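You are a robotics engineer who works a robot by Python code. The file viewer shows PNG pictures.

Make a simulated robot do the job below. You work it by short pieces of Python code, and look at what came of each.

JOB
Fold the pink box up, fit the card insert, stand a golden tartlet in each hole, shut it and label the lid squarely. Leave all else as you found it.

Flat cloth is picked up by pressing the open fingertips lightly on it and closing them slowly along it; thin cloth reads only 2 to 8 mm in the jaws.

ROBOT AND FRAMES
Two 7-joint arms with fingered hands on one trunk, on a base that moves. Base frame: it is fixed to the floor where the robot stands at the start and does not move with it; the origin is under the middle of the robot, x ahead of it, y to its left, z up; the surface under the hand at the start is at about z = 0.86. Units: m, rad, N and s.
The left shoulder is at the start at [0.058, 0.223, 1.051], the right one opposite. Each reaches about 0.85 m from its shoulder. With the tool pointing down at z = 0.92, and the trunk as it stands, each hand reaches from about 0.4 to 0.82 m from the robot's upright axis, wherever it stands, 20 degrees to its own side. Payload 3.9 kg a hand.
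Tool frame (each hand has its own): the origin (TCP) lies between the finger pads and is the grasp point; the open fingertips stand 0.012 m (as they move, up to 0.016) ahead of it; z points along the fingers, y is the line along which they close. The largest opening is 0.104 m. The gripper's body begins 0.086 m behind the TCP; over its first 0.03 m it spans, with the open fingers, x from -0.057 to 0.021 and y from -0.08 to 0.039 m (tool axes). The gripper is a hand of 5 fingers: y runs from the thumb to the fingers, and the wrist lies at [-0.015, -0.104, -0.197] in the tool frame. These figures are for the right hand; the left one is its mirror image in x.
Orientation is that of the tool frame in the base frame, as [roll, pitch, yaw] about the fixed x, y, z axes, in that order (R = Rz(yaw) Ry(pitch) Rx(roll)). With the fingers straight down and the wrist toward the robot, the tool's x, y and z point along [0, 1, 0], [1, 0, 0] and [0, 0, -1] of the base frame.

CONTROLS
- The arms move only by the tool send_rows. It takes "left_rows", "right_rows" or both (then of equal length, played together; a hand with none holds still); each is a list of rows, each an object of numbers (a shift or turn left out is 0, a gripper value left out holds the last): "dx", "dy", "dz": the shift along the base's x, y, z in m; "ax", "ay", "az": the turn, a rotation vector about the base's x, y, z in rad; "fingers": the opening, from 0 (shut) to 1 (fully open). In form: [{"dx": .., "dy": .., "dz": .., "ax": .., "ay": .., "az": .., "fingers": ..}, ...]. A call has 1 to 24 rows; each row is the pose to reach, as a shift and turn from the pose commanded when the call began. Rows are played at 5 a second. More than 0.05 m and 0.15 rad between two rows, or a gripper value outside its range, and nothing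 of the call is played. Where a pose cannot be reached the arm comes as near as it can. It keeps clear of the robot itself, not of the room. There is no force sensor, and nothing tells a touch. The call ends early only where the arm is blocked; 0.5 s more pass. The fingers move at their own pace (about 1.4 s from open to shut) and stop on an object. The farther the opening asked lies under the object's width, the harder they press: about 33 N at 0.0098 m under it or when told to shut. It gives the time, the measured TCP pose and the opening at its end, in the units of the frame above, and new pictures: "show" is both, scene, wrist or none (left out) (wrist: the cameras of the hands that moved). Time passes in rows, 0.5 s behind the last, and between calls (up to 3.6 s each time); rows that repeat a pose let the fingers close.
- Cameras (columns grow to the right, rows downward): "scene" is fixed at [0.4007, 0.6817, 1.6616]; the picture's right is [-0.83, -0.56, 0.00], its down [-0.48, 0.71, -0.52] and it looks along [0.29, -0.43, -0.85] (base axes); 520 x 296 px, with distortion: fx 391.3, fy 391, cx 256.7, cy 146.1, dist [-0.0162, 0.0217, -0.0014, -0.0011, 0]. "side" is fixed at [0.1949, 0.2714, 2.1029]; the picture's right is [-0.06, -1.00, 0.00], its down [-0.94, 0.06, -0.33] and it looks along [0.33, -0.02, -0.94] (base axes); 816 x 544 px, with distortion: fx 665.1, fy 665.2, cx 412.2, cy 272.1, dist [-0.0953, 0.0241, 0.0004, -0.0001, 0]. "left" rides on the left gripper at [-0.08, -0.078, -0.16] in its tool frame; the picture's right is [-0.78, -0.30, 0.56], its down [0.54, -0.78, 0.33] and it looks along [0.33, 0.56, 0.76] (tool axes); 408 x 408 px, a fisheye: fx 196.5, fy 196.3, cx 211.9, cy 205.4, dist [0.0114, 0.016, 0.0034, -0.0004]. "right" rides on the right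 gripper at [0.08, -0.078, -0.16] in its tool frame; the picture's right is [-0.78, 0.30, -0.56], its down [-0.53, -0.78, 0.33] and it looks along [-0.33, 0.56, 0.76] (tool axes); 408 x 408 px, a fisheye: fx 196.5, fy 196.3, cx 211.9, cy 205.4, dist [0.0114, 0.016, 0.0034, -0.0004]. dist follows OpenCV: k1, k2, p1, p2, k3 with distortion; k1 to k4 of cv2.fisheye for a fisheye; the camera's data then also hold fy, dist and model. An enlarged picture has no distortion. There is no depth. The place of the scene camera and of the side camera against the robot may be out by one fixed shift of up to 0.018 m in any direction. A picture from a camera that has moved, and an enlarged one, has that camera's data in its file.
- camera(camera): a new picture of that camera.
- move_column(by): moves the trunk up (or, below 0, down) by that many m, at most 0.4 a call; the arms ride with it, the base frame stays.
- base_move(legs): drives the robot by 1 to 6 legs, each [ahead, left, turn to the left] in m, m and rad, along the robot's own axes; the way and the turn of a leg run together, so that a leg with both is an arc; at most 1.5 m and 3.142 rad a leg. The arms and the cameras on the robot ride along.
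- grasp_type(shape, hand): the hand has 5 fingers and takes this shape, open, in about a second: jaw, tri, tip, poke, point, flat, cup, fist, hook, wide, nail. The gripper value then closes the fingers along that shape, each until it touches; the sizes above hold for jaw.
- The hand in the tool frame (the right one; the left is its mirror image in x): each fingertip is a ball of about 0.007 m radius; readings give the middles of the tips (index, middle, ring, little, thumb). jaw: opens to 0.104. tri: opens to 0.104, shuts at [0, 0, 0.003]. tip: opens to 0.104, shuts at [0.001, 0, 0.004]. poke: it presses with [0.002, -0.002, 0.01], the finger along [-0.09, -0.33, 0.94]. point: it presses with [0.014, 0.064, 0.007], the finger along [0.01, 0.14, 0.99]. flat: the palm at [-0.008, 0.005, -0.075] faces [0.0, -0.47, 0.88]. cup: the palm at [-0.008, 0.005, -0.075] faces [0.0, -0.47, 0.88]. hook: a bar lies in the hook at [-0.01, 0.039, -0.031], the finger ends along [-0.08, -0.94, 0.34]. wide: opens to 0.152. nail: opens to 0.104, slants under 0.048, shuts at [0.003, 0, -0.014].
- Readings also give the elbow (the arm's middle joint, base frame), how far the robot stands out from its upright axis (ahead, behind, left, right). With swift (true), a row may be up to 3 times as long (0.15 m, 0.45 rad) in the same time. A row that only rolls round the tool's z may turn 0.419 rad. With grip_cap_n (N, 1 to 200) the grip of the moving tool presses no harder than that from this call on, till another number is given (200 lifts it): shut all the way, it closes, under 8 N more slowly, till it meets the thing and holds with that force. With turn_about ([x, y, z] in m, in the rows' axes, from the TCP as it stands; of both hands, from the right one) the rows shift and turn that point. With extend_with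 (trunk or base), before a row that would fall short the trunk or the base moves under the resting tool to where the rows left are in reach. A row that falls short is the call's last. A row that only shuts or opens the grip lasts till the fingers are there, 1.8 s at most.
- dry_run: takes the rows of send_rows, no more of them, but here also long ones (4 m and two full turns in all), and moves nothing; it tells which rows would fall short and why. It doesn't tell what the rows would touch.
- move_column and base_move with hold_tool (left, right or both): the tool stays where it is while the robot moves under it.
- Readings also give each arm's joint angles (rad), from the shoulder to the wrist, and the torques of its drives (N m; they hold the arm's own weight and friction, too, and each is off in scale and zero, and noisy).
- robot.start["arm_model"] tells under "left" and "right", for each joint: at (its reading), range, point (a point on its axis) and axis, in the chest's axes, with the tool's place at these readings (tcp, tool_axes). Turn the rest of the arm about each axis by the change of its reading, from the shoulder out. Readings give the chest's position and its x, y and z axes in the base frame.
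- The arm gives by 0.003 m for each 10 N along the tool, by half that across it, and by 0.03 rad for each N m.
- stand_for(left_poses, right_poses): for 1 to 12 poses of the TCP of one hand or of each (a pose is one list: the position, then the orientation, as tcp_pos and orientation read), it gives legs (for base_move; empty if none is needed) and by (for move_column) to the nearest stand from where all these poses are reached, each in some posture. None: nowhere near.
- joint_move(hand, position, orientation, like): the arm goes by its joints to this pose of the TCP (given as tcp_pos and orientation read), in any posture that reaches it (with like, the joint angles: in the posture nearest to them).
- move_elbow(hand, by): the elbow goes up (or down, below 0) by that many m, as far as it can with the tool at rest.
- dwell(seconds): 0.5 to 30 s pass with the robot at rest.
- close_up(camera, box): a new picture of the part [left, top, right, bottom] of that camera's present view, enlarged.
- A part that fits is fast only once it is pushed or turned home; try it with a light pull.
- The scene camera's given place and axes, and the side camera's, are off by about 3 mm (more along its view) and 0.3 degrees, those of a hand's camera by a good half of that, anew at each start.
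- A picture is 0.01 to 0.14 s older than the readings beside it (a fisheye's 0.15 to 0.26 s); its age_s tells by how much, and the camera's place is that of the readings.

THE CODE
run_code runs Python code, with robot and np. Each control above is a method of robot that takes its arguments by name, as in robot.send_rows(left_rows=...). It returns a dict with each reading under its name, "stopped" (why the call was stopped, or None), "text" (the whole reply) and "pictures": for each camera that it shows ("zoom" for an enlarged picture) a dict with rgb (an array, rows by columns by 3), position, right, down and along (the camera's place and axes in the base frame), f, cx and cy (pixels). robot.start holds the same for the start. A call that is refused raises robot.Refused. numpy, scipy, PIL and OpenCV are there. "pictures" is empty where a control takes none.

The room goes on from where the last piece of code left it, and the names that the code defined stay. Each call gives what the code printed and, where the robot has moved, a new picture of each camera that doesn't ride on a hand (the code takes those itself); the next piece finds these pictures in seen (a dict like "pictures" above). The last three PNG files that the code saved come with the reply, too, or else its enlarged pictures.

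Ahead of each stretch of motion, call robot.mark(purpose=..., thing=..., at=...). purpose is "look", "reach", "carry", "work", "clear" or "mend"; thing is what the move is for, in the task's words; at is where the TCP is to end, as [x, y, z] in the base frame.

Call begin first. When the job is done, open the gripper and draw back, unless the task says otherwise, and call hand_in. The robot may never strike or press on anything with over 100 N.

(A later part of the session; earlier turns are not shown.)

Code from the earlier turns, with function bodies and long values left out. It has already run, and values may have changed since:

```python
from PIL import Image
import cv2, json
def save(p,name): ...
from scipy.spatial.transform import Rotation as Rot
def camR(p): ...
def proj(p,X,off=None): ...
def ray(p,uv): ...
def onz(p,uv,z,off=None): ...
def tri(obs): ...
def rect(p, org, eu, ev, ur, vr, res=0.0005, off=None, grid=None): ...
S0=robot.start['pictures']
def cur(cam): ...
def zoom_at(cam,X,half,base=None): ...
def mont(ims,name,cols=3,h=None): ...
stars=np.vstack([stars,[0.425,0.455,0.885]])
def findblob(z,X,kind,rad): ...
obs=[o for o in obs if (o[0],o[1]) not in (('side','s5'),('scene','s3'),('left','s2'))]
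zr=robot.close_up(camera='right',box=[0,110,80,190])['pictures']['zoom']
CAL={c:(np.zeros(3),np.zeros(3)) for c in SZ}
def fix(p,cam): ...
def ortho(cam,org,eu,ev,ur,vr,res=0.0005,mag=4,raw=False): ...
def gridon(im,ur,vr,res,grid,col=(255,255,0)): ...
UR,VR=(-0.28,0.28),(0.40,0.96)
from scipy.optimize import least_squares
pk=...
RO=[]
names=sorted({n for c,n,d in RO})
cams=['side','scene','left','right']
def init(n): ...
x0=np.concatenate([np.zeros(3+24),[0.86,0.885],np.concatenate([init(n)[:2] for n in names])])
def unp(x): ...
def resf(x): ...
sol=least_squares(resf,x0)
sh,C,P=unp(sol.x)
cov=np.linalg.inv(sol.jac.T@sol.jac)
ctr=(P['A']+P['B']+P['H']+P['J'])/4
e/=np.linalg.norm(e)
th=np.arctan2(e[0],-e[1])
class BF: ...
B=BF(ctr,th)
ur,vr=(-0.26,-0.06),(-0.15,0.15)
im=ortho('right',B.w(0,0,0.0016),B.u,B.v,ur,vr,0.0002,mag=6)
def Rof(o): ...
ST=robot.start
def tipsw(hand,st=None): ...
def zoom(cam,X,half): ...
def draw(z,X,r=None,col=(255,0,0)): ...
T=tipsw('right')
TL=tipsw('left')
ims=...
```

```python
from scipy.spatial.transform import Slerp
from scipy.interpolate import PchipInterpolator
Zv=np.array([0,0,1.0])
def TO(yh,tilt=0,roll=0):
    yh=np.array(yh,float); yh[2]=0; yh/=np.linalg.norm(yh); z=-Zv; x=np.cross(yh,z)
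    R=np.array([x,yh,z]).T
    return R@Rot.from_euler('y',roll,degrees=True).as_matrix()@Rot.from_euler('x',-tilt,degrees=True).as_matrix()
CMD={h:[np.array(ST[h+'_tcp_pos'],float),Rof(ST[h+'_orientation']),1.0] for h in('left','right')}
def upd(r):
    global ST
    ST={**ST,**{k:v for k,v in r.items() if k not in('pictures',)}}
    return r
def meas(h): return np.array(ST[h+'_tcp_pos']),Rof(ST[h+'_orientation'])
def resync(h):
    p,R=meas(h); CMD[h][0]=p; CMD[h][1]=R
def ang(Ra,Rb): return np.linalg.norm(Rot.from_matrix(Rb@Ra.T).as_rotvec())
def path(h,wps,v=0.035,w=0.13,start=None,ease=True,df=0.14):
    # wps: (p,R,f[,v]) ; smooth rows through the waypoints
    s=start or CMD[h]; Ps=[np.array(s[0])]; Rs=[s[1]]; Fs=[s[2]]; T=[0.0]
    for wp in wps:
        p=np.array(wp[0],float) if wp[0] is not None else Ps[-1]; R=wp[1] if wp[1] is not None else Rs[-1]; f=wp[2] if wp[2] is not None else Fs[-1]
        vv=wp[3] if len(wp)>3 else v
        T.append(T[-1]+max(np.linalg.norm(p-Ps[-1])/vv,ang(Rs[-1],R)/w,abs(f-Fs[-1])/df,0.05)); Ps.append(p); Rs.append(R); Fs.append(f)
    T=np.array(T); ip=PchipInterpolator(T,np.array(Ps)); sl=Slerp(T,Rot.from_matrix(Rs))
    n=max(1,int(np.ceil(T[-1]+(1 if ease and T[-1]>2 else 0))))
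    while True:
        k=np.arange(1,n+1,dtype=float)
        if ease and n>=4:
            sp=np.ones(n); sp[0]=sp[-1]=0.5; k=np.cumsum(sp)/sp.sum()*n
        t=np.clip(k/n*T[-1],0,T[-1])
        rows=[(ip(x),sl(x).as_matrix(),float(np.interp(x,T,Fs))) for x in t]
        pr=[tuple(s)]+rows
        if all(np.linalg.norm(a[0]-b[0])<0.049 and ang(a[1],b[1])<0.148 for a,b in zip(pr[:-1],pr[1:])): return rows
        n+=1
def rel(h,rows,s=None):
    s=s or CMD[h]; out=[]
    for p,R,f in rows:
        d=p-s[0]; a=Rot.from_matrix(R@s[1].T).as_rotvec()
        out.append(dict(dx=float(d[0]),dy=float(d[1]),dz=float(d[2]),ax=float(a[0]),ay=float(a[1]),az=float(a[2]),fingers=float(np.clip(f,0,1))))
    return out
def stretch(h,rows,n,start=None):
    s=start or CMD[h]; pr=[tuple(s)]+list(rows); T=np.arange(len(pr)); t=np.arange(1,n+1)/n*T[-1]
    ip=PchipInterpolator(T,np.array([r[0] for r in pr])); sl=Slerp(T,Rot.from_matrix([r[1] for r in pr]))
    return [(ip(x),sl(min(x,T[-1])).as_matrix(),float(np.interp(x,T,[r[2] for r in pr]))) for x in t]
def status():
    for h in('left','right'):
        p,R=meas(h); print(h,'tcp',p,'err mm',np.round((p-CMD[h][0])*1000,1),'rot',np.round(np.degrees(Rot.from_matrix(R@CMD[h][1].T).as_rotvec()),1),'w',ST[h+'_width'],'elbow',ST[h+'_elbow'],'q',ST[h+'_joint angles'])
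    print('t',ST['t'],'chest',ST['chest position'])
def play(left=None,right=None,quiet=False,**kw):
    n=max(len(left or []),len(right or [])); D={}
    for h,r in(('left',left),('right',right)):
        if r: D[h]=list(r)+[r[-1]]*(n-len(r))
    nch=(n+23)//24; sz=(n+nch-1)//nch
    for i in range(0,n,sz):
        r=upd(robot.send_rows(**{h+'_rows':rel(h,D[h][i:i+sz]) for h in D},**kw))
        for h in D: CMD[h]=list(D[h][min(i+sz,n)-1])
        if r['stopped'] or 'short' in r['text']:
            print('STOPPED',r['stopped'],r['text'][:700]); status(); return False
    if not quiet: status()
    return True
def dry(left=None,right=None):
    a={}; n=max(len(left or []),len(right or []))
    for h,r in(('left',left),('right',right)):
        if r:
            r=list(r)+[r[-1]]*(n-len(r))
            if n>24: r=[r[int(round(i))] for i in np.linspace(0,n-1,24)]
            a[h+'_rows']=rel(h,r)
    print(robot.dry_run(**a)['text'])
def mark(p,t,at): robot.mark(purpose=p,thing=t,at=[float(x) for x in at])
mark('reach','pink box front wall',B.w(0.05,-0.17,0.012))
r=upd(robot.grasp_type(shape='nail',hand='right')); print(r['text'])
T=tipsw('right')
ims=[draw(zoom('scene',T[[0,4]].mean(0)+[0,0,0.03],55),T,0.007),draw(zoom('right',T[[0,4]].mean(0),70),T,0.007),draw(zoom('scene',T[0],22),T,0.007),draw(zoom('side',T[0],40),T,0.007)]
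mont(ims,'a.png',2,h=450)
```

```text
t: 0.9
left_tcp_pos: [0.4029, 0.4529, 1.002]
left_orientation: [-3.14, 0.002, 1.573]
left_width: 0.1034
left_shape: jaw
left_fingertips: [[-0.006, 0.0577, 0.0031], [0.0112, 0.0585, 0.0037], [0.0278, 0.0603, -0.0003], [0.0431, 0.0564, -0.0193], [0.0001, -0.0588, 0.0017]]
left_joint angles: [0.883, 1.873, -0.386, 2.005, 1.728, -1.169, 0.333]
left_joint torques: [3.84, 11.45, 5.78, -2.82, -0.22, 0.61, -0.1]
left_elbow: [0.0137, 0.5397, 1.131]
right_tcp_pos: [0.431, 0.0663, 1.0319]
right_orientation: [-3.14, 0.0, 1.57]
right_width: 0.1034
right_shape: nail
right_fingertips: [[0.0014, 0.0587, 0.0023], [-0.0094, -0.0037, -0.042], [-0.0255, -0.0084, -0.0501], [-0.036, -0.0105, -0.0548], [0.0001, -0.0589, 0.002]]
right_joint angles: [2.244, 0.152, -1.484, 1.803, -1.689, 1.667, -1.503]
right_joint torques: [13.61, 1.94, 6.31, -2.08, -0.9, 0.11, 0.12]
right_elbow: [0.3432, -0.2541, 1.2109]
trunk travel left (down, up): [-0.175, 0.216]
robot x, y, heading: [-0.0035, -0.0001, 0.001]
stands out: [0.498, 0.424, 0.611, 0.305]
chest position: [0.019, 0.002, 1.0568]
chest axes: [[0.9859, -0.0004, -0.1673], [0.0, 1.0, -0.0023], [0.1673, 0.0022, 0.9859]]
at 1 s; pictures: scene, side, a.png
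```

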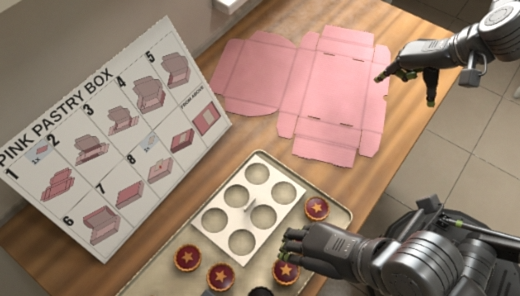

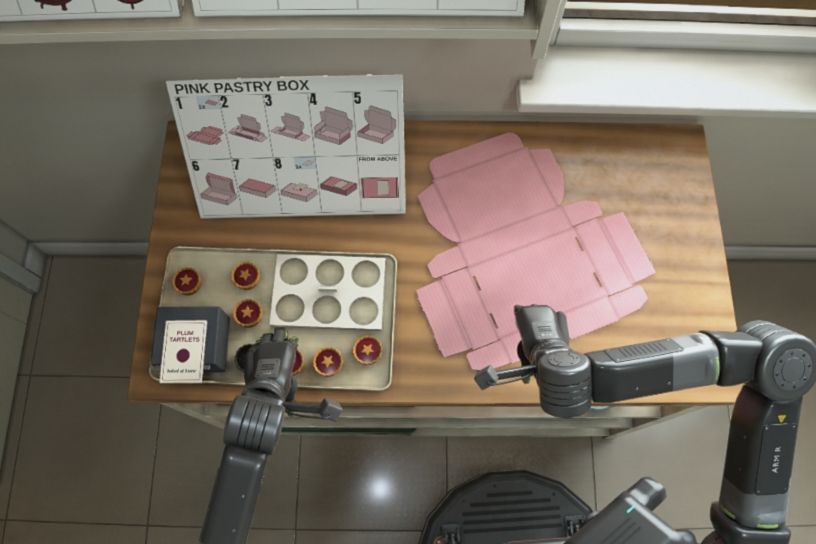

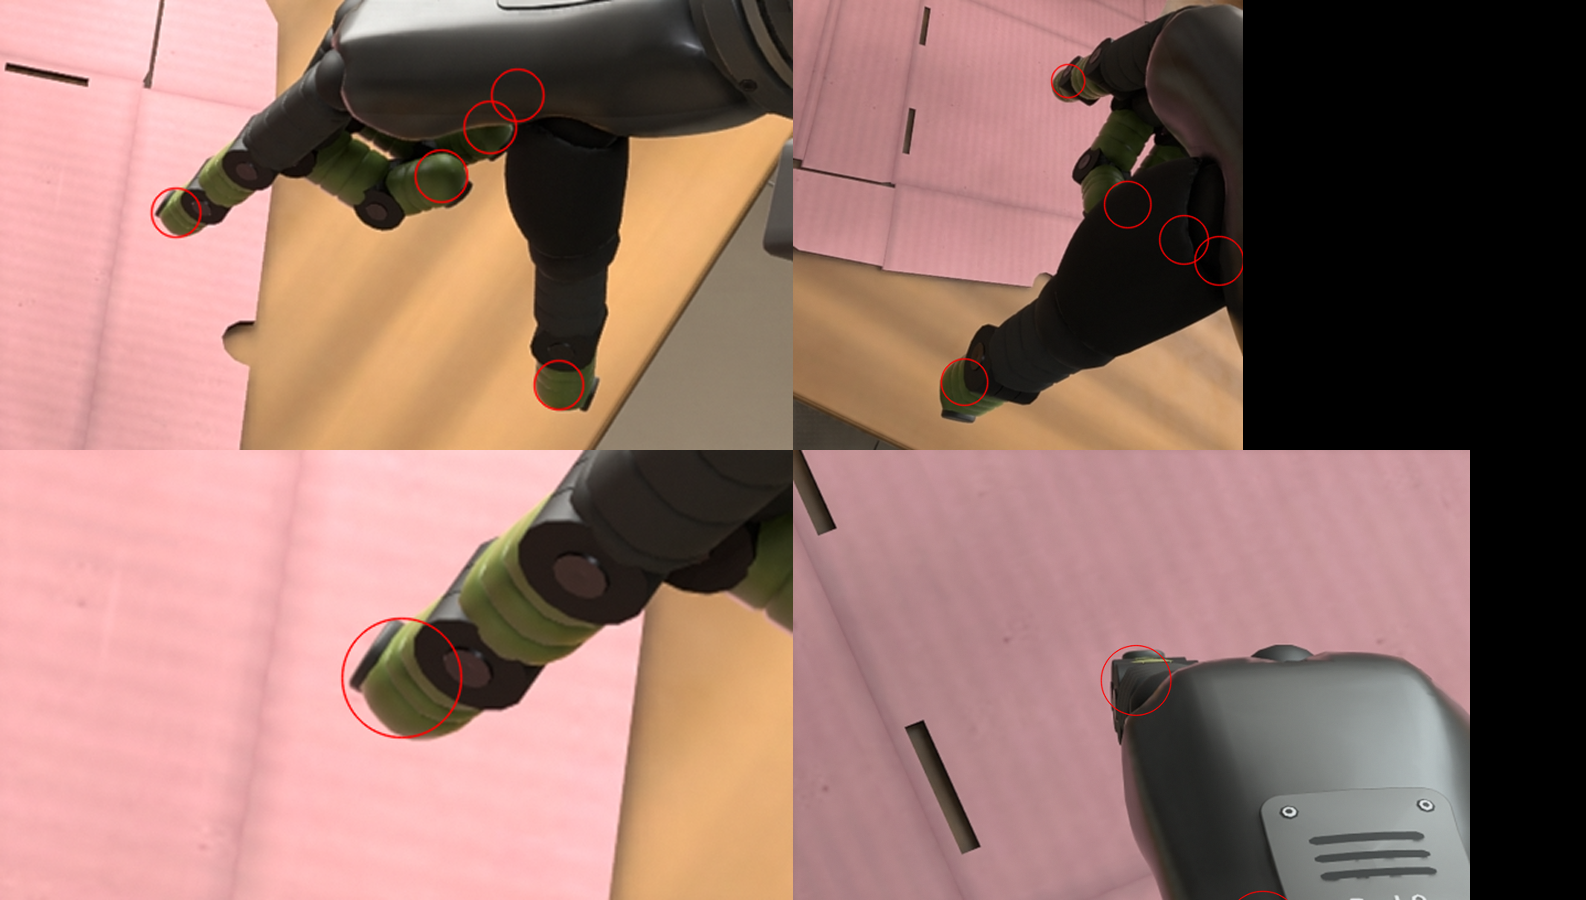

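```python
p,R=meas('right')
def onplane(z,uv,p0,n):
    d=ray(z,uv); return z['position']+d*(((np.asarray(p0)-z['position'])@n)/(d@n))[:,None]
def toolrect(cam,hand,x0,yr=(-0.09,0.09),zr=(-0.12,0.02),res=0.0002):
    p,R=meas(hand); im=ortho(cam,p+R[:,0]*x0,R[:,1],-R[:,2],yr,(-zr[1],-zr[0]),res,mag=6)
    return gridon(im,yr,(-zr[1],-zr[0]),res,0.01)
Image.fromarray(toolrect('scene','right',0.0014)).save('a.png')
Image.fromarray(toolrect('scene','right',0.009)).save('b.png')
Image.fromarray(toolrect('right','right',0.009)).save('c.png')
```

```text
at 1 s; pictures: a.png, b.png, c.png
```

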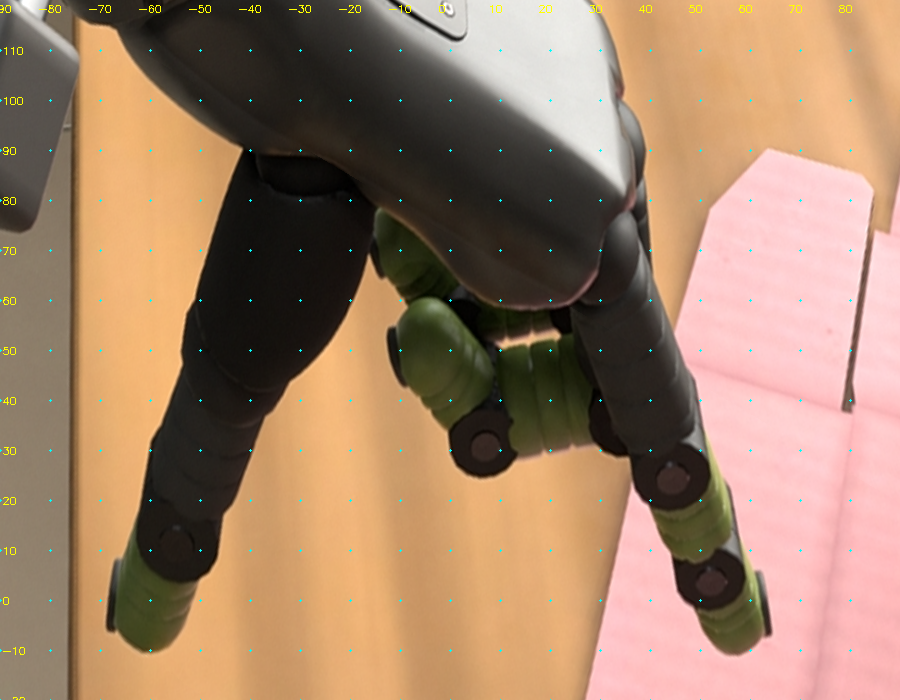

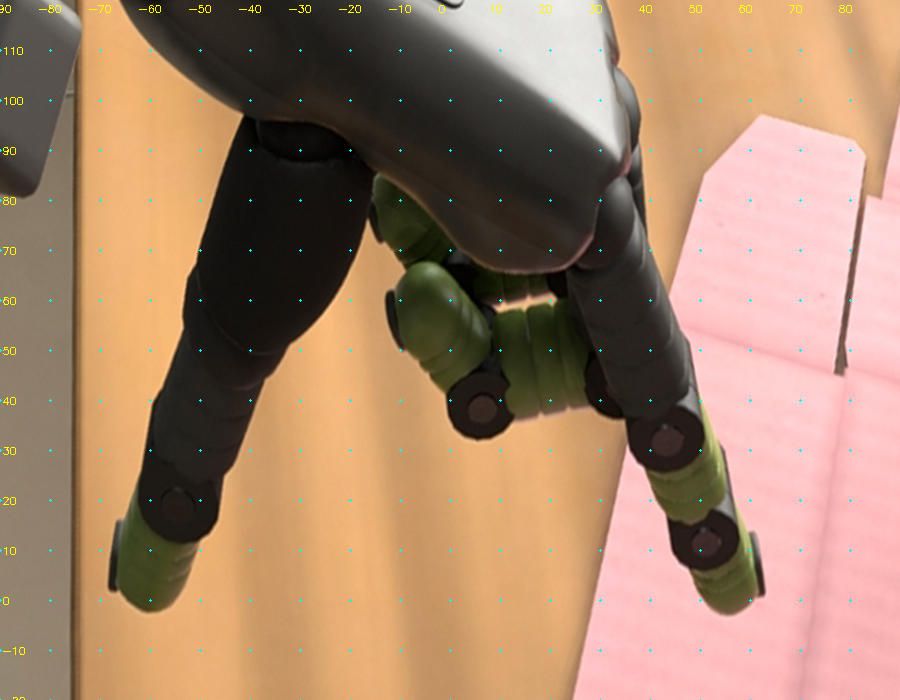

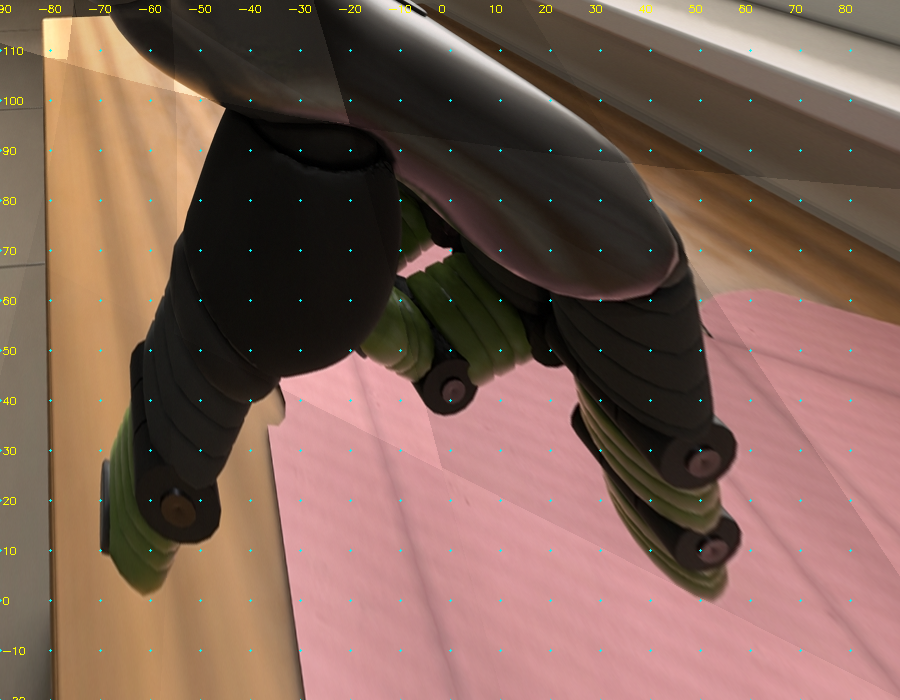

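```python
def at_tip(X,R,tip): return np.asarray(X)-R@np.asarray(tip)
IDX=np.array([0.0014,0.0587,0.0023])
RL=TO(B.u,1.2); RR=TO(B.v,-16)
pL=B.w(-0.045,0.0,0.030); pR=at_tip(B.w(0.05,-0.146,0.025),RR,IDX)
L=path('left',[(B.w(-0.10,-0.01,0.10),TO(B.u*np.cos(.2)+B.v*np.sin(.2),1.2),0.62),(pL,RL,0.54)])
Rr=path('right',[(pR+[0,0,0.07],RR,1.0),(pR,RR,1.0)],v=0.025)
print(len(L),len(Rr)); dry(L,Rr)
```

```text
15 12
left hand would fall short: row 14, 15 (row 14: joint 1, 2 at its end (1 is at the shoulder); short by 0.021 m and 0.035 rad; another posture of the arm reaches the last pose; with extend_with the robot looks for a place from which the rows are in reach)
left fingertips at the last pose, as now bent (base frame): [[0.587, -0.025, 0.89], [0.604, -0.021, 0.889], [0.62, -0.016, 0.893], [0.633, -0.008, 0.912], [0.556, 0.088, 0.888]]
right fingertips at the last pose, as now bent (base frame): [[0.465, -0.105, 0.887], [0.423, -0.129, 0.947], [0.427, -0.145, 0.956], [0.43, -0.155, 0.961], [0.359, -0.141, 0.92]]
at 1 s; pictures: scene, side
```

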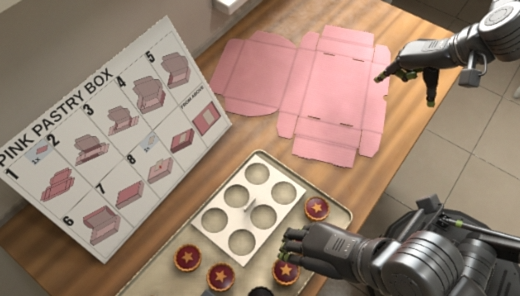

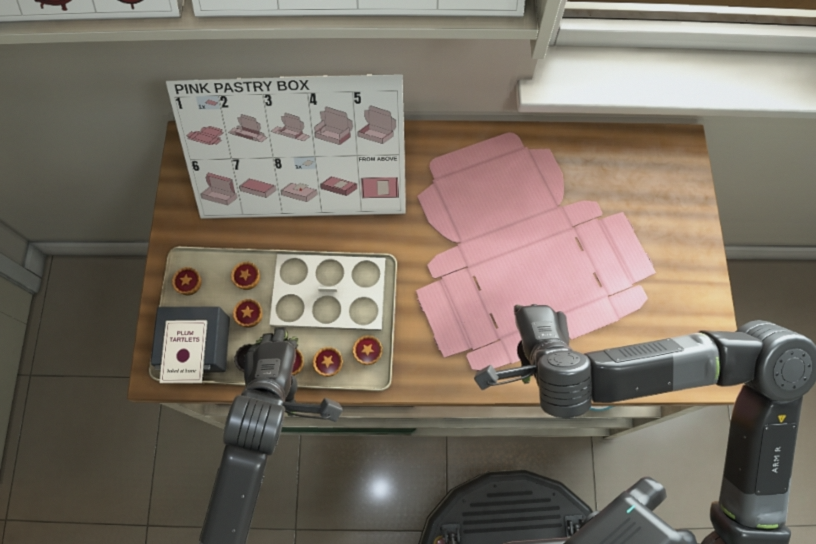

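```python
AM=robot.start['arm_model']
def chest(st=None):
    st=st or ST; A=np.array(st['chest axes']).T; U,S,Vt=np.linalg.svd(A); return np.array(st['chest position']),U@Vt
def fk(h,q,ch=None,full=False):
    m=AM[h]; cp,cR=ch or chest(); R=cR.copy(); t=cp.copy(); pts=[]; axs=[]
    for i in range(7):
        a=np.array(m['axis'][i]); a=a/np.linalg.norm(a); p=np.array(m['point'][i])
        pts.append(R@p+t); axs.append(R@a)
        Ri=Rot.from_rotvec(a*(q[i]-m['at'][i])).as_matrix(); t=t+R@(p-Ri@p); R=R@Ri
    A=np.array(m['tool_axes']).T; U,S,Vt=np.linalg.svd(A)
    out=(R@np.array(m['tcp'])+t,R@U@Vt)
    return out+(np.array(pts),np.array(axs)) if full else out
def ik(h,p,R,q0,ch=None,it=80,center=0.02):
    rg=np.array(AM[h]['range']); q=np.array(q0,float); mid=rg.mean(1); hw=(rg[:,1]-rg[:,0])/2
    for k in range(it):
        pp,RR_,pts,axs=fk(h,q,ch,True); e=np.r_[p-pp,0.3*Rot.from_matrix(R@RR_.T).as_rotvec()]
        J=np.vstack([np.cross(axs,pp-pts).T,0.3*axs.T]); Ji=J.T@np.linalg.inv(J@J.T+1e-4*np.eye(6))
        dq=Ji@e+((np.eye(7)-Ji@J)@(-center*((q-mid)/hw)**3*5) if k<it-10 else 0); n=np.abs(dq).max()
        q=np.clip(q+dq*min(1,0.25/max(n,1e-9)),rg[:,0]+0.02,rg[:,1]-0.02)
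    pp,RR_,pts,axs=fk(h,q,ch,True)
    return q,np.linalg.norm(p-pp),ang(R,RR_),pts[3]
for h in('left','right'): print(fk(h,ST[h+'_joint angles'])[0]-meas(h)[0])
rng=np.random.default_rng(0)
def sols(h,p,R,n=14):
    rg=np.array(AM[h]['range']); out=[]
    for i in range(n):
        q,e,a,el=ik(h,p,R,rg[:,0]+rng.random(7)*(rg[:,1]-rg[:,0]),it=150)
        if e<0.002 and a<0.02 and not any(np.abs(q-o[0]).max()<0.3 for o in out): out.append((q,el))
    return out
for q,el in sols('left',pL,RL): print(q,el)
q=np.array(ST['left_joint angles'])
for p_,R_,f in L:
    q,e,a,el=ik('left',p_,R_,q,it=25); print(np.round(q,2),round(e,4),el)
```

```text
[-0.0005 -0.0024  0.0025]
[-0.0007 -0.0031  0.0019]
[ 1.7575  0.5114 -1.4929  1.4167 -1.3234  1.0351  2.7425] [0.3528 0.3656 1.058 ]
[ 1.5125  0.4495 -1.0957  1.4167  1.538  -1.2773 -0.3707] [0.3546 0.349  0.992 ]
[ 0.83  1.81 -0.3   2.02  1.69 -1.21  0.35] 0.0 [0.0292 0.5426 1.118 ]
[ 0.44  1.73  0.13  2.05  1.67 -1.25  0.39] 0.0 [0.0619 0.5457 1.1086]
[ 0.17  1.87  0.31  2.06  1.75 -1.08  0.38] 0.0 [0.0763 0.5343 1.1519]
[-0.02  1.95  0.46  2.06  1.8  -0.99  0.37] 0.0 [0.1001 0.5231 1.1758]
[-0.19  2.03  0.59  2.04  1.84 -0.92  0.34] 0.0 [0.1268 0.5113 1.1907]
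[-0.32  2.1   0.71  2.01  1.87 -0.87  0.3 ] 0.0 [0.1543 0.4986 1.1999]
[-0.44  2.17  0.8   1.97  1.91 -0.83  0.24] 0.0 [0.1816 0.4847 1.2045]
[-0.55  2.24  0.89  1.92  1.95 -0.8   0.17] 0.0 [0.2081 0.47   1.2054]
[-0.64  2.31  0.97  1.86  1.99 -0.79  0.08] 0.0 [0.2334 0.4543 1.2028]
[-0.73  2.37  1.03  1.79  2.03 -0.78 -0.02] 0.0 [0.2574 0.4379 1.1973]
[-0.81  2.44  1.09  1.71  2.08 -0.79 -0.13] 0.0 [0.2798 0.4206 1.1892]
[-0.89  2.51  1.15  1.62  2.13 -0.81 -0.24] 0.0 [0.3005 0.4024 1.179 ]
[-0.99  2.55  1.21  1.54  2.13 -0.82 -0.34] 0.0086 [0.3179 0.3911 1.1585]
[-1.11  2.55  1.28  1.47  2.1  -0.83 -0.43] 0.0334 [0.3291 0.3908 1.1268]
[-1.13  2.55  1.28  1.43  2.12 -0.83 -0.5 ] 0.0517 [0.3307 0.3907 1.1209]
at 1 s; pictures: none, as the robot has not moved
```

```python
def ik_el(h,p,R,q0,ez,ch=None):
    rg=np.array(AM[h]['range'])
    def f(q):
        pp,RR_,pts,axs=fk(h,q,ch,True); return np.r_[(p-pp)*10,3*Rot.from_matrix(R@RR_.T).as_rotvec(),(pts[3][2]-ez)*1]
    s=least_squares(f,np.clip(q0,rg[:,0]+1e-3,rg[:,1]-1e-3),bounds=(rg[:,0],rg[:,1])); return s.x,np.abs(s.fun).max()
q0=np.array(ST['left_joint angles'])
for hh in (0.06,0.10):
  for ez in (1.08,1.15):
    q1,e=ik_el('left',B.w(-0.045,0,hh),RL,[1.7,0.5,-1.4,1.4,1.6,-1.2,-0.3],ez); print(hh,ez,q1,e)
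    for s in np.linspace(0,1,8):
        p_,R_,pts,_=fk('left',q0+s*(q1-q0),None,True); print('  ',p_,R_[:,2],pts[3])
```

```text
0.06 1.08 [ 1.8335  0.506  -1.518   1.4012  1.8808 -1.0582 -0.3984] 5.1991966287801006e-11
   [0.4024 0.4505 1.0045] [ 0.0003  0.0013 -1.    ] [0.0122 0.5376 1.131 ]
   [0.4365 0.4256 0.9708] [ 0.0025 -0.1469 -0.9891] [0.0503 0.5495 1.0798]
   [0.4748 0.3804 0.9436] [-0.017  -0.2517 -0.9676] [0.1008 0.5478 1.0403]
   [0.5113 0.3186 0.9258] [-0.0505 -0.305  -0.951 ] [0.159  0.5329 1.0163]
   [0.5408 0.2461 0.9172] [-0.0828 -0.3037 -0.9492] [0.2188 0.5055 1.0095]
   [0.5604 0.1699 0.9153] [-0.0952 -0.25   -0.9636] [0.2744 0.467  1.0196]
   [0.5705 0.097  0.917 ] [-0.0695 -0.1512 -0.986 ] [0.3203 0.4191 1.0444]
   [0.5745 0.0331 0.92  ] [ 0.0066 -0.0199 -0.9998] [0.3522 0.364  1.08  ]
0.06 1.15 [ 2.0987  0.4677 -1.9456  1.4013  2.2568 -0.8328 -0.5489] 5.344844273702641e-15
   [0.4024 0.4505 1.0045] [ 0.0003  0.0013 -1.    ] [0.0122 0.5376 1.131 ]
   [0.4366 0.4131 0.9654] [-0.0053 -0.2011 -0.9796] [0.0509 0.5497 1.0772]
   [0.4747 0.353  0.9389] [-0.0391 -0.3402 -0.9395] [0.1053 0.5472 1.0396]
   [0.5083 0.2784 0.9251] [-0.0908 -0.4055 -0.9096] [0.1679 0.5305 1.0229]
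   [0.5322 0.1994 0.92  ] [-0.1372 -0.3966 -0.9077] [0.2303 0.5008 1.0287]
   [0.547  0.1265 0.9182] [-0.1505 -0.3207 -0.9351] [0.2841 0.46   1.0552]
   [0.5583 0.0692 0.9171] [-0.1068 -0.1899 -0.976 ] [0.3227 0.4102 1.0978]
   [0.5745 0.0331 0.92  ] [ 0.0066 -0.0199 -0.9998] [0.3415 0.3538 1.15  ]
0.1 1.08 [ 1.8227  0.4813 -1.3713  1.3656  1.8293 -1.193  -0.3689] 1.2701704326386087e-10
   [0.4024 0.4505 1.0045] [ 0.0003  0.0013 -1.    ] [0.0122 0.5376 1.131 ]
   [0.4365 0.4281 0.976 ] [ 0.0061 -0.1392 -0.9902] [0.051  0.5495 1.0794]
   [0.4751 0.386  0.9536] [-0.0104 -0.2397 -0.9708] [0.1025 0.5476 1.0397]
   [0.5126 0.327  0.9406] [-0.0414 -0.2918 -0.9556] [0.1614 0.532  1.0156]
   [0.5435 0.256  0.9372] [-0.0724 -0.2917 -0.9538] [0.222  0.5035 1.0088]
   [0.5642 0.1793 0.9415] [-0.0854 -0.2409 -0.9668] [0.2781 0.4636 1.0191]
   [0.5738 0.1032 0.9501] [-0.0631 -0.1464 -0.9872] [0.324  0.414  1.0442]
   [0.5745 0.0331 0.96  ] [ 0.0066 -0.0199 -0.9998] [0.3555 0.3569 1.08  ]
0.1 1.15 [ 2.0912  0.4765 -1.8102  1.3656  2.1879 -0.96   -0.4924] 6.600919810750838e-11
   [0.4024 0.4505 1.0045] [ 0.0003  0.0013 -1.    ] [0.0122 0.5376 1.131 ]
   [0.4363 0.4175 0.9708] [-0.0008 -0.1905 -0.9817] [0.0505 0.5497 1.0778]
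   [0.4748 0.3625 0.9485] [-0.0298 -0.3234 -0.9458] [0.1044 0.5473 1.0406]
   [0.5101 0.2922 0.9389] [-0.077  -0.3866 -0.919 ] [0.1665 0.5311 1.024 ]
   [0.5364 0.2154 0.9391] [-0.1205 -0.379  -0.9175] [0.2286 0.5019 1.0297]
   [0.5529 0.1415 0.9441] [-0.1342 -0.3068 -0.9423] [0.2824 0.4616 1.0558]
   [0.5634 0.0788 0.9507] [-0.0958 -0.1819 -0.9786] [0.3213 0.412  1.0981]
   [0.5745 0.0331 0.96  ] [ 0.0066 -0.0199 -0.9998] [0.3406 0.3557 1.15  ]
at 1 s; pictures: none, as the robot has not moved
```

```python
def jmove(h,p,R,like=None):
    a=dict(hand=h,position=[float(x) for x in p],orientation=[float(x) for x in Rot.from_matrix(R).as_euler('xyz')])
    if like is not None: a['like']=[float(x) for x in like]
    r=upd(robot.joint_move(**a)); CMD[h][0]=np.array(p,float); CMD[h][1]=R
    if r['stopped']: print('STOPPED',r['stopped'])
    return r
mark('reach','pink box front wall',pR)
play(right=Rr)
pL1=B.w(-0.045,0,0.11); q1,e=ik_el('left',pL1,RL,[1.7,0.5,-1.4,1.4,1.6,-1.2,-0.3],1.13)
mark('reach','pink box base (hold it down)',pL)
r=jmove('left',pL1,RL,q1); print(r['text'][:300]); status()
```

```text
left tcp [0.4028 0.4527 1.0018] err mm [-0.1  0.1  0.2] rot [-0.1 -0.   0. ] w 0.1034 elbow [0.0105, 0.5366, 1.1332] q [0.883, 1.873, -0.396, 2.005, 1.726, -1.162, 0.332]
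right tcp [ 0.4117 -0.1235  0.9064] err mm [-2.  -1.2  3. ] rot [-0.   0.1 -0. ] w 0.1041 elbow [0.2957, -0.4451, 1.0951] q [1.906, 0.805, -1.503, 2.166, -1.682, 1.477, -2.089]
t 4.5 chest [0.0189, 0.0014, 1.0595]
t: 8.4
left_tcp_pos: [0.5754, 0.0342, 0.971]
left_orientation: [3.118, 0.001, 0.322]
left_width: 0.1035
left_shape: jaw
left_fingertips: [[-0.006, 0.0577, 0.0031], [0.0112, 0.0585, 0.0037], [0.0278, 0.0603, -0.0003], [0.0431, 0.0564, -0.0193], [0.0001, -0.0588, 0.0017]]
left_joint angles: [1.963, 0.
left tcp [0.5754 0.0342 0.971 ] err mm [0.9 1.1 1. ] rot [-0.2  0.  -0. ] w 0.1035 elbow [0.3502, 0.3603, 1.1142] q [1.963, 0.496, -1.546, 1.37, 1.983, -1.108, -0.398]
right tcp [ 0.413  -0.125   0.9054] err mm [-0.7 -2.7  2. ] rot [0.2 0.1 0. ] w 0.1041 elbow [0.2939, -0.4445, 1.0961] q [1.946, 0.806, -1.522, 2.173, -1.662, 1.47, -2.08]
t 8.4 chest [0.0213, -0.0011, 1.054]
at 8 s; pictures: scene, side
```

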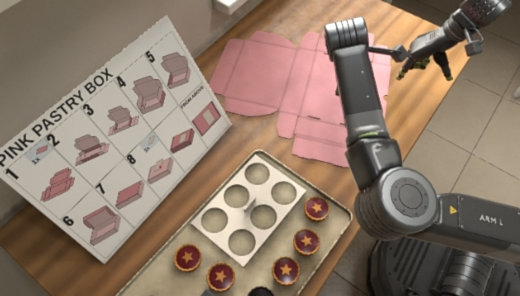

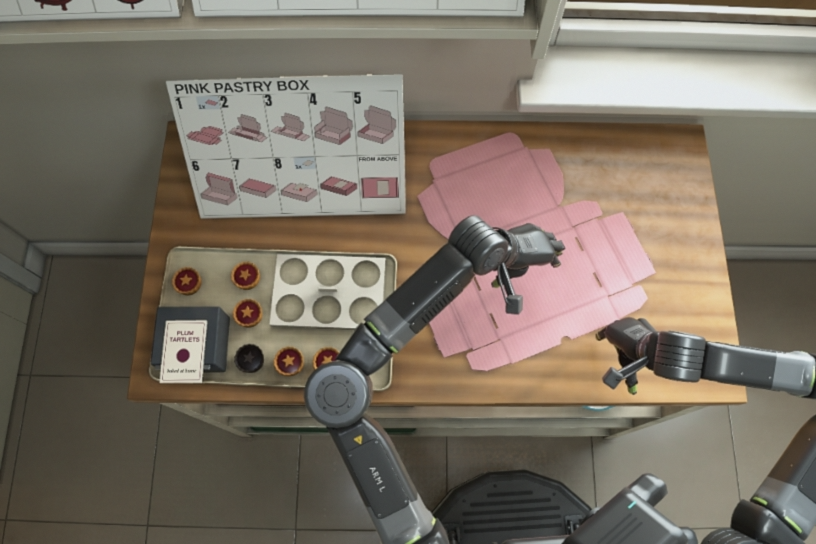

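```python
ur,vr=(-0.03,0.21),(-0.16,0.0); res=0.0002
for n,c in zip('abc',('left','right','side')):
    im=ortho(c,B.w(0,0,0.0016),B.u,B.v,ur,vr,res,mag=5); Image.fromarray(gridon(im,ur,vr,res,0.01)).save(n+'.png')
print(B.l(tipsw('right')))
```

```text
[[ 0.0535 -0.1479  0.0267]
 [ 0.0631 -0.1939  0.0916]
 [ 0.0784 -0.1949  0.1003]
 [ 0.0896 -0.1944  0.1058]
 [ 0.054  -0.2618  0.0597]]
at 8 s; pictures: a.png, b.png, c.png
```

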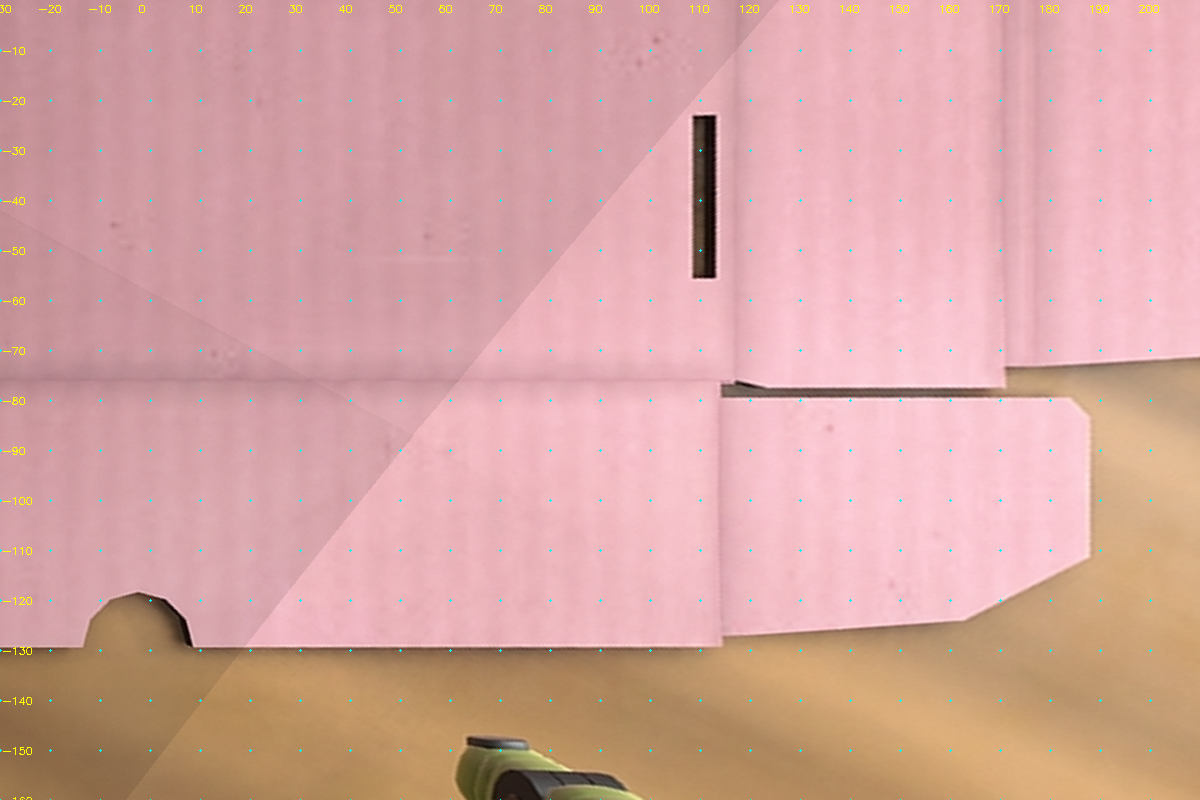

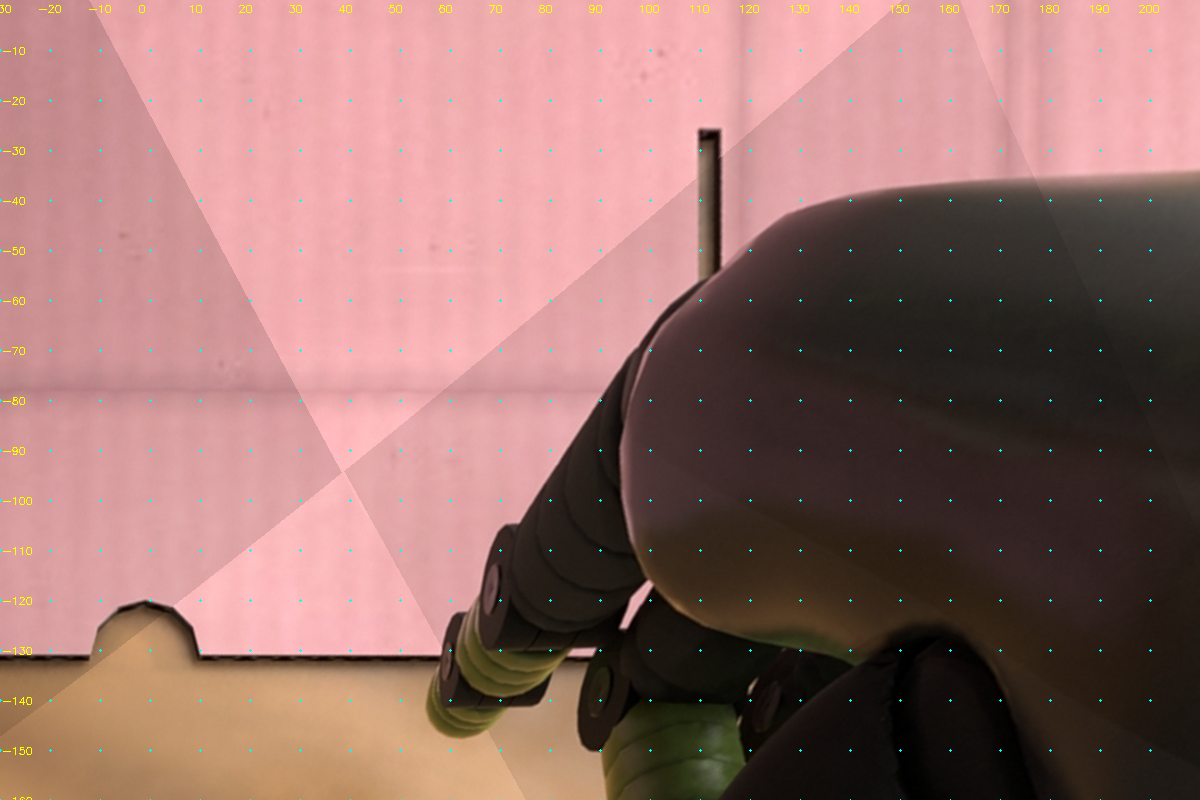

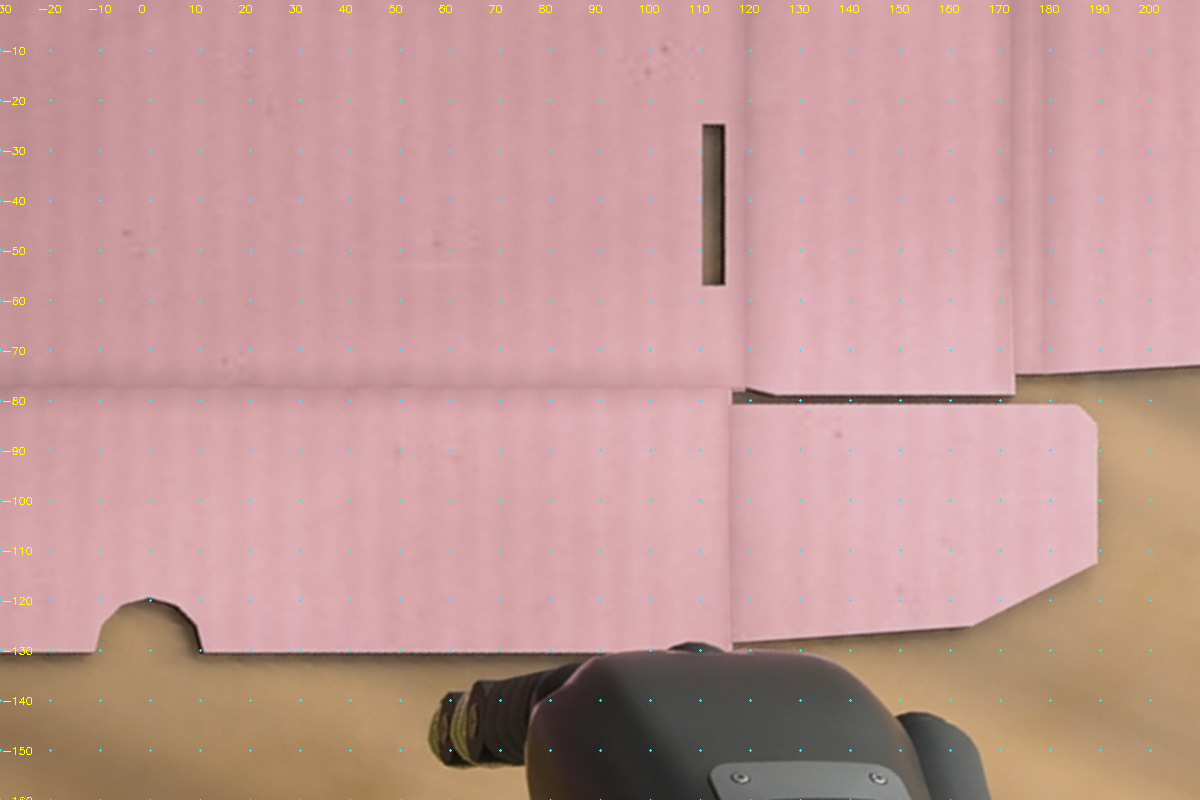

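```python
pL=B.w(-0.045,0.0,0.0082)
L=path('left',[(B.w(-0.045,0,0.03),RL,0.54,0.025),(pL,RL,0.54,0.008)])
pR=at_tip(B.w(0.05,-0.143,0.0035),RR,IDX)
Rr=stretch('right',path('right',[(pR,RR,1.0)],v=0.006),len(L))
mark('reach','pink box base and front wall edge',pR)
tq0=(ST['left_joint torques'],ST['right_joint torques'])
play(L,Rr)
def rep():
    for h in('left','right'): print(h,'tips(box mm)',np.round(B.l(tipsw(h))*1000,1).tolist(),'\n  tool',np.round(np.array(ST[h+'_fingertips'])*1000,1).tolist(),'tq',ST[h+'_joint torques'])
rep(); print(tq0)
T=tipsw('right')
mont([draw(zoom('left',T[0],34),T,0.007),draw(zoom('right',T[0],34),T,0.007),zoom('left',tipsw('left')[[0,4]].mean(0),70),zoom('right',tipsw('left')[[0,4]].mean(0),60)],'a.png',2,h=500)
```

```text
left tcp [0.5737 0.033  0.876 ] err mm [-0.8 -0.1  7.8] rot [0.5 0.  0.1] w 0.0569 elbow [0.3526, 0.3656, 1.0719] q [1.806, 0.513, -1.621, 1.422, 1.887, -0.948, -0.424]
right tcp [ 0.4147 -0.1224  0.8858] err mm [-1.9 -1.1  3.9] rot [ 0.2 -0.  -0.1] w 0.1033 elbow [0.2996, -0.4399, 1.0912] q [1.885, 0.796, -1.559, 2.169, -1.737, 1.428, -2.072]
t 11.2 chest [0.019, -0.0011, 1.0593]
left tips(box mm) [[-9.4, -7.1, 12.3], [-9.4, 9.7, 12.4], [-9.0, 26.2, 16.1], [-8.1, 41.8, 29.0], [-81.6, -1.0, 12.4]] 
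  tool [[-6.3, 35.7, 4.1], [10.5, 35.7, 4.1], [27.0, 36.2, 0.4], [42.6, 37.3, -12.4], [-0.1, -36.5, 3.1]] tq [10.5, 0.64, 1.71, -0.89, -0.4, -0.21, -0.26]
right tips(box mm) [[51.7, -145.5, 7.2], [61.2, -191.6, 72.0], [76.5, -192.6, 80.7], [87.8, -192.1, 86.2], [52.0, -259.4, 40.0]] 
  tool [[0.1, 58.4, 2.7], [-9.2, -3.7, -47.0], [-24.5, -7.1, -55.2], [-35.7, -8.1, -60.6], [-0.2, -60.1, 2.4]] tq [13.25, -1.52, 6.57, -0.07, -0.48, -0.08, 0.15]
([16.55, 1.11, 6.49, -1.52, 0.32, 0.54, -0.07], [12.54, -0.94, 6.4, -0.46, -0.6, -0.11, 0.11])
at 11 s; pictures: scene, side, a.png
```

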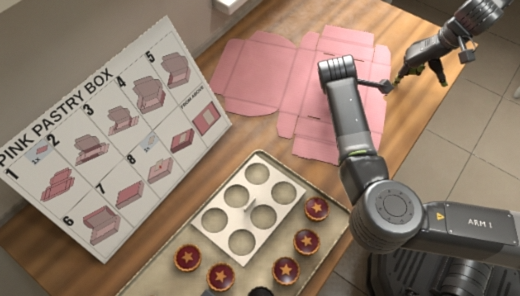

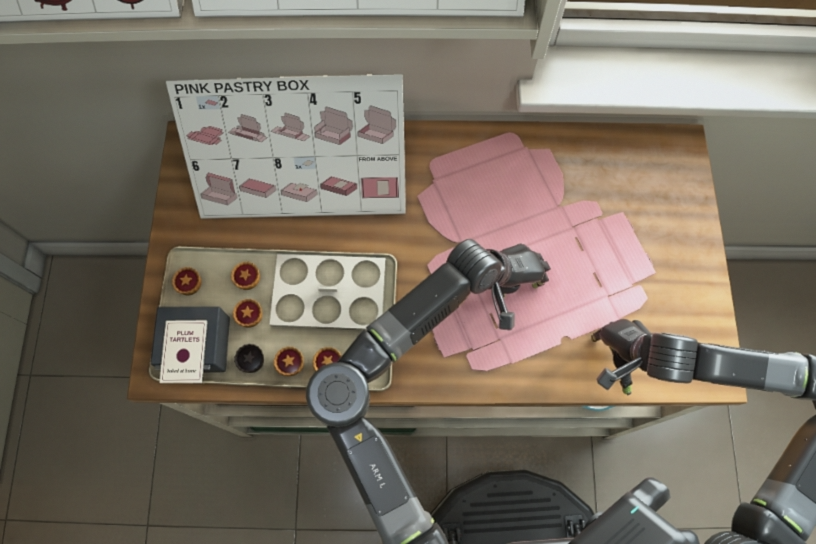

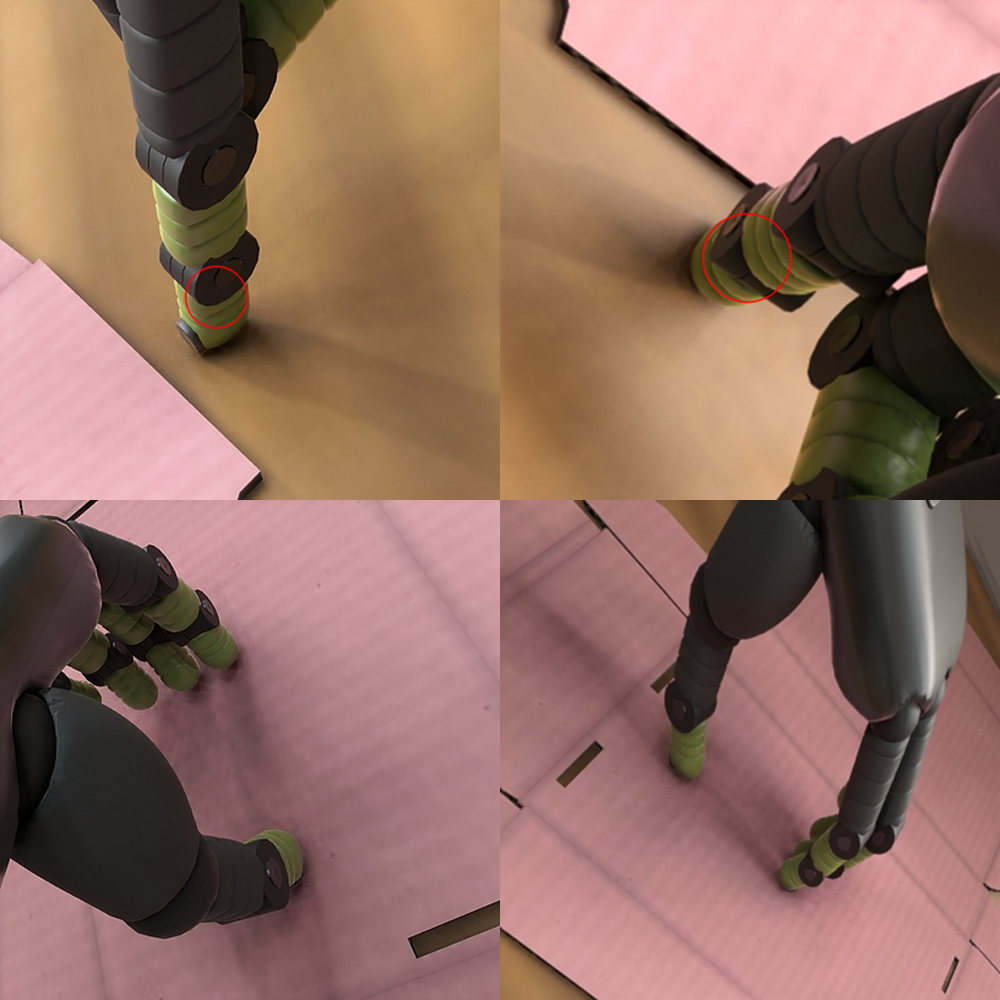

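```python
mark('work','pink box front wall',at_tip(B.w(0.05,-0.129,0.002),RR,IDX))
rows=[(at_tip(B.w(0.05,v,h),RR,IDX),RR,1.0) for v,h in((-0.139,0.0035),(-0.135,0.003),(-0.132,0.002),(-0.129,0.002))]
play(right=rows); rep()
T=tipsw('right')
mont([zoom('left',T[0]-[0,0,0.005],22),zoom('right',T[0]-[0,0,0.005],28)],'a.png',2,h=600)
```

```text
left tcp [0.5741 0.0328 0.8757] err mm [-0.4 -0.3  7.5] rot [0.5 0.  0.1] w 0.0569 elbow [0.3469, 0.3671, 1.0701] q [1.806, 0.513, -1.621, 1.421, 1.887, -0.948, -0.426]
right tcp [ 0.4268 -0.1169  0.8837] err mm [-3.   0.   3.3] rot [ 0.2 -0.1  0. ] w 0.1001 elbow [0.3029, -0.4391, 1.0881] q [1.876, 0.771, -1.56, 2.121, -1.745, 1.419, -2.094]
t 12.5 chest [0.0183, -0.001, 1.0581]
left tips(box mm) [[-9.1, -6.8, 12.0], [-9.1, 10.0, 12.1], [-8.7, 26.5, 15.8], [-7.8, 42.1, 28.7], [-81.3, -0.7, 12.1]] 
  tool [[-6.3, 35.7, 4.1], [10.5, 35.7, 4.1], [27.0, 36.2, 0.4], [42.6, 37.3, -12.4], [-0.1, -36.5, 3.1]] tq [10.36, 0.72, 2.13, -0.94, -0.32, -0.03, -0.3]
right tips(box mm) [[50.8, -135.6, 5.9], [59.8, -178.4, 69.9], [75.1, -179.4, 78.7], [86.3, -178.9, 84.1], [50.8, -243.9, 37.7]] 
  tool [[-0.5, 55.0, 2.9], [-9.2, -3.7, -47.0], [-24.5, -7.1, -55.2], [-35.7, -8.1, -60.6], [-0.3, -57.9, 1.9]] tq [11.57, -0.55, 5.59, -0.89, -0.95, -0.33, 0.21]
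at 13 s; pictures: scene, side, a.png
```

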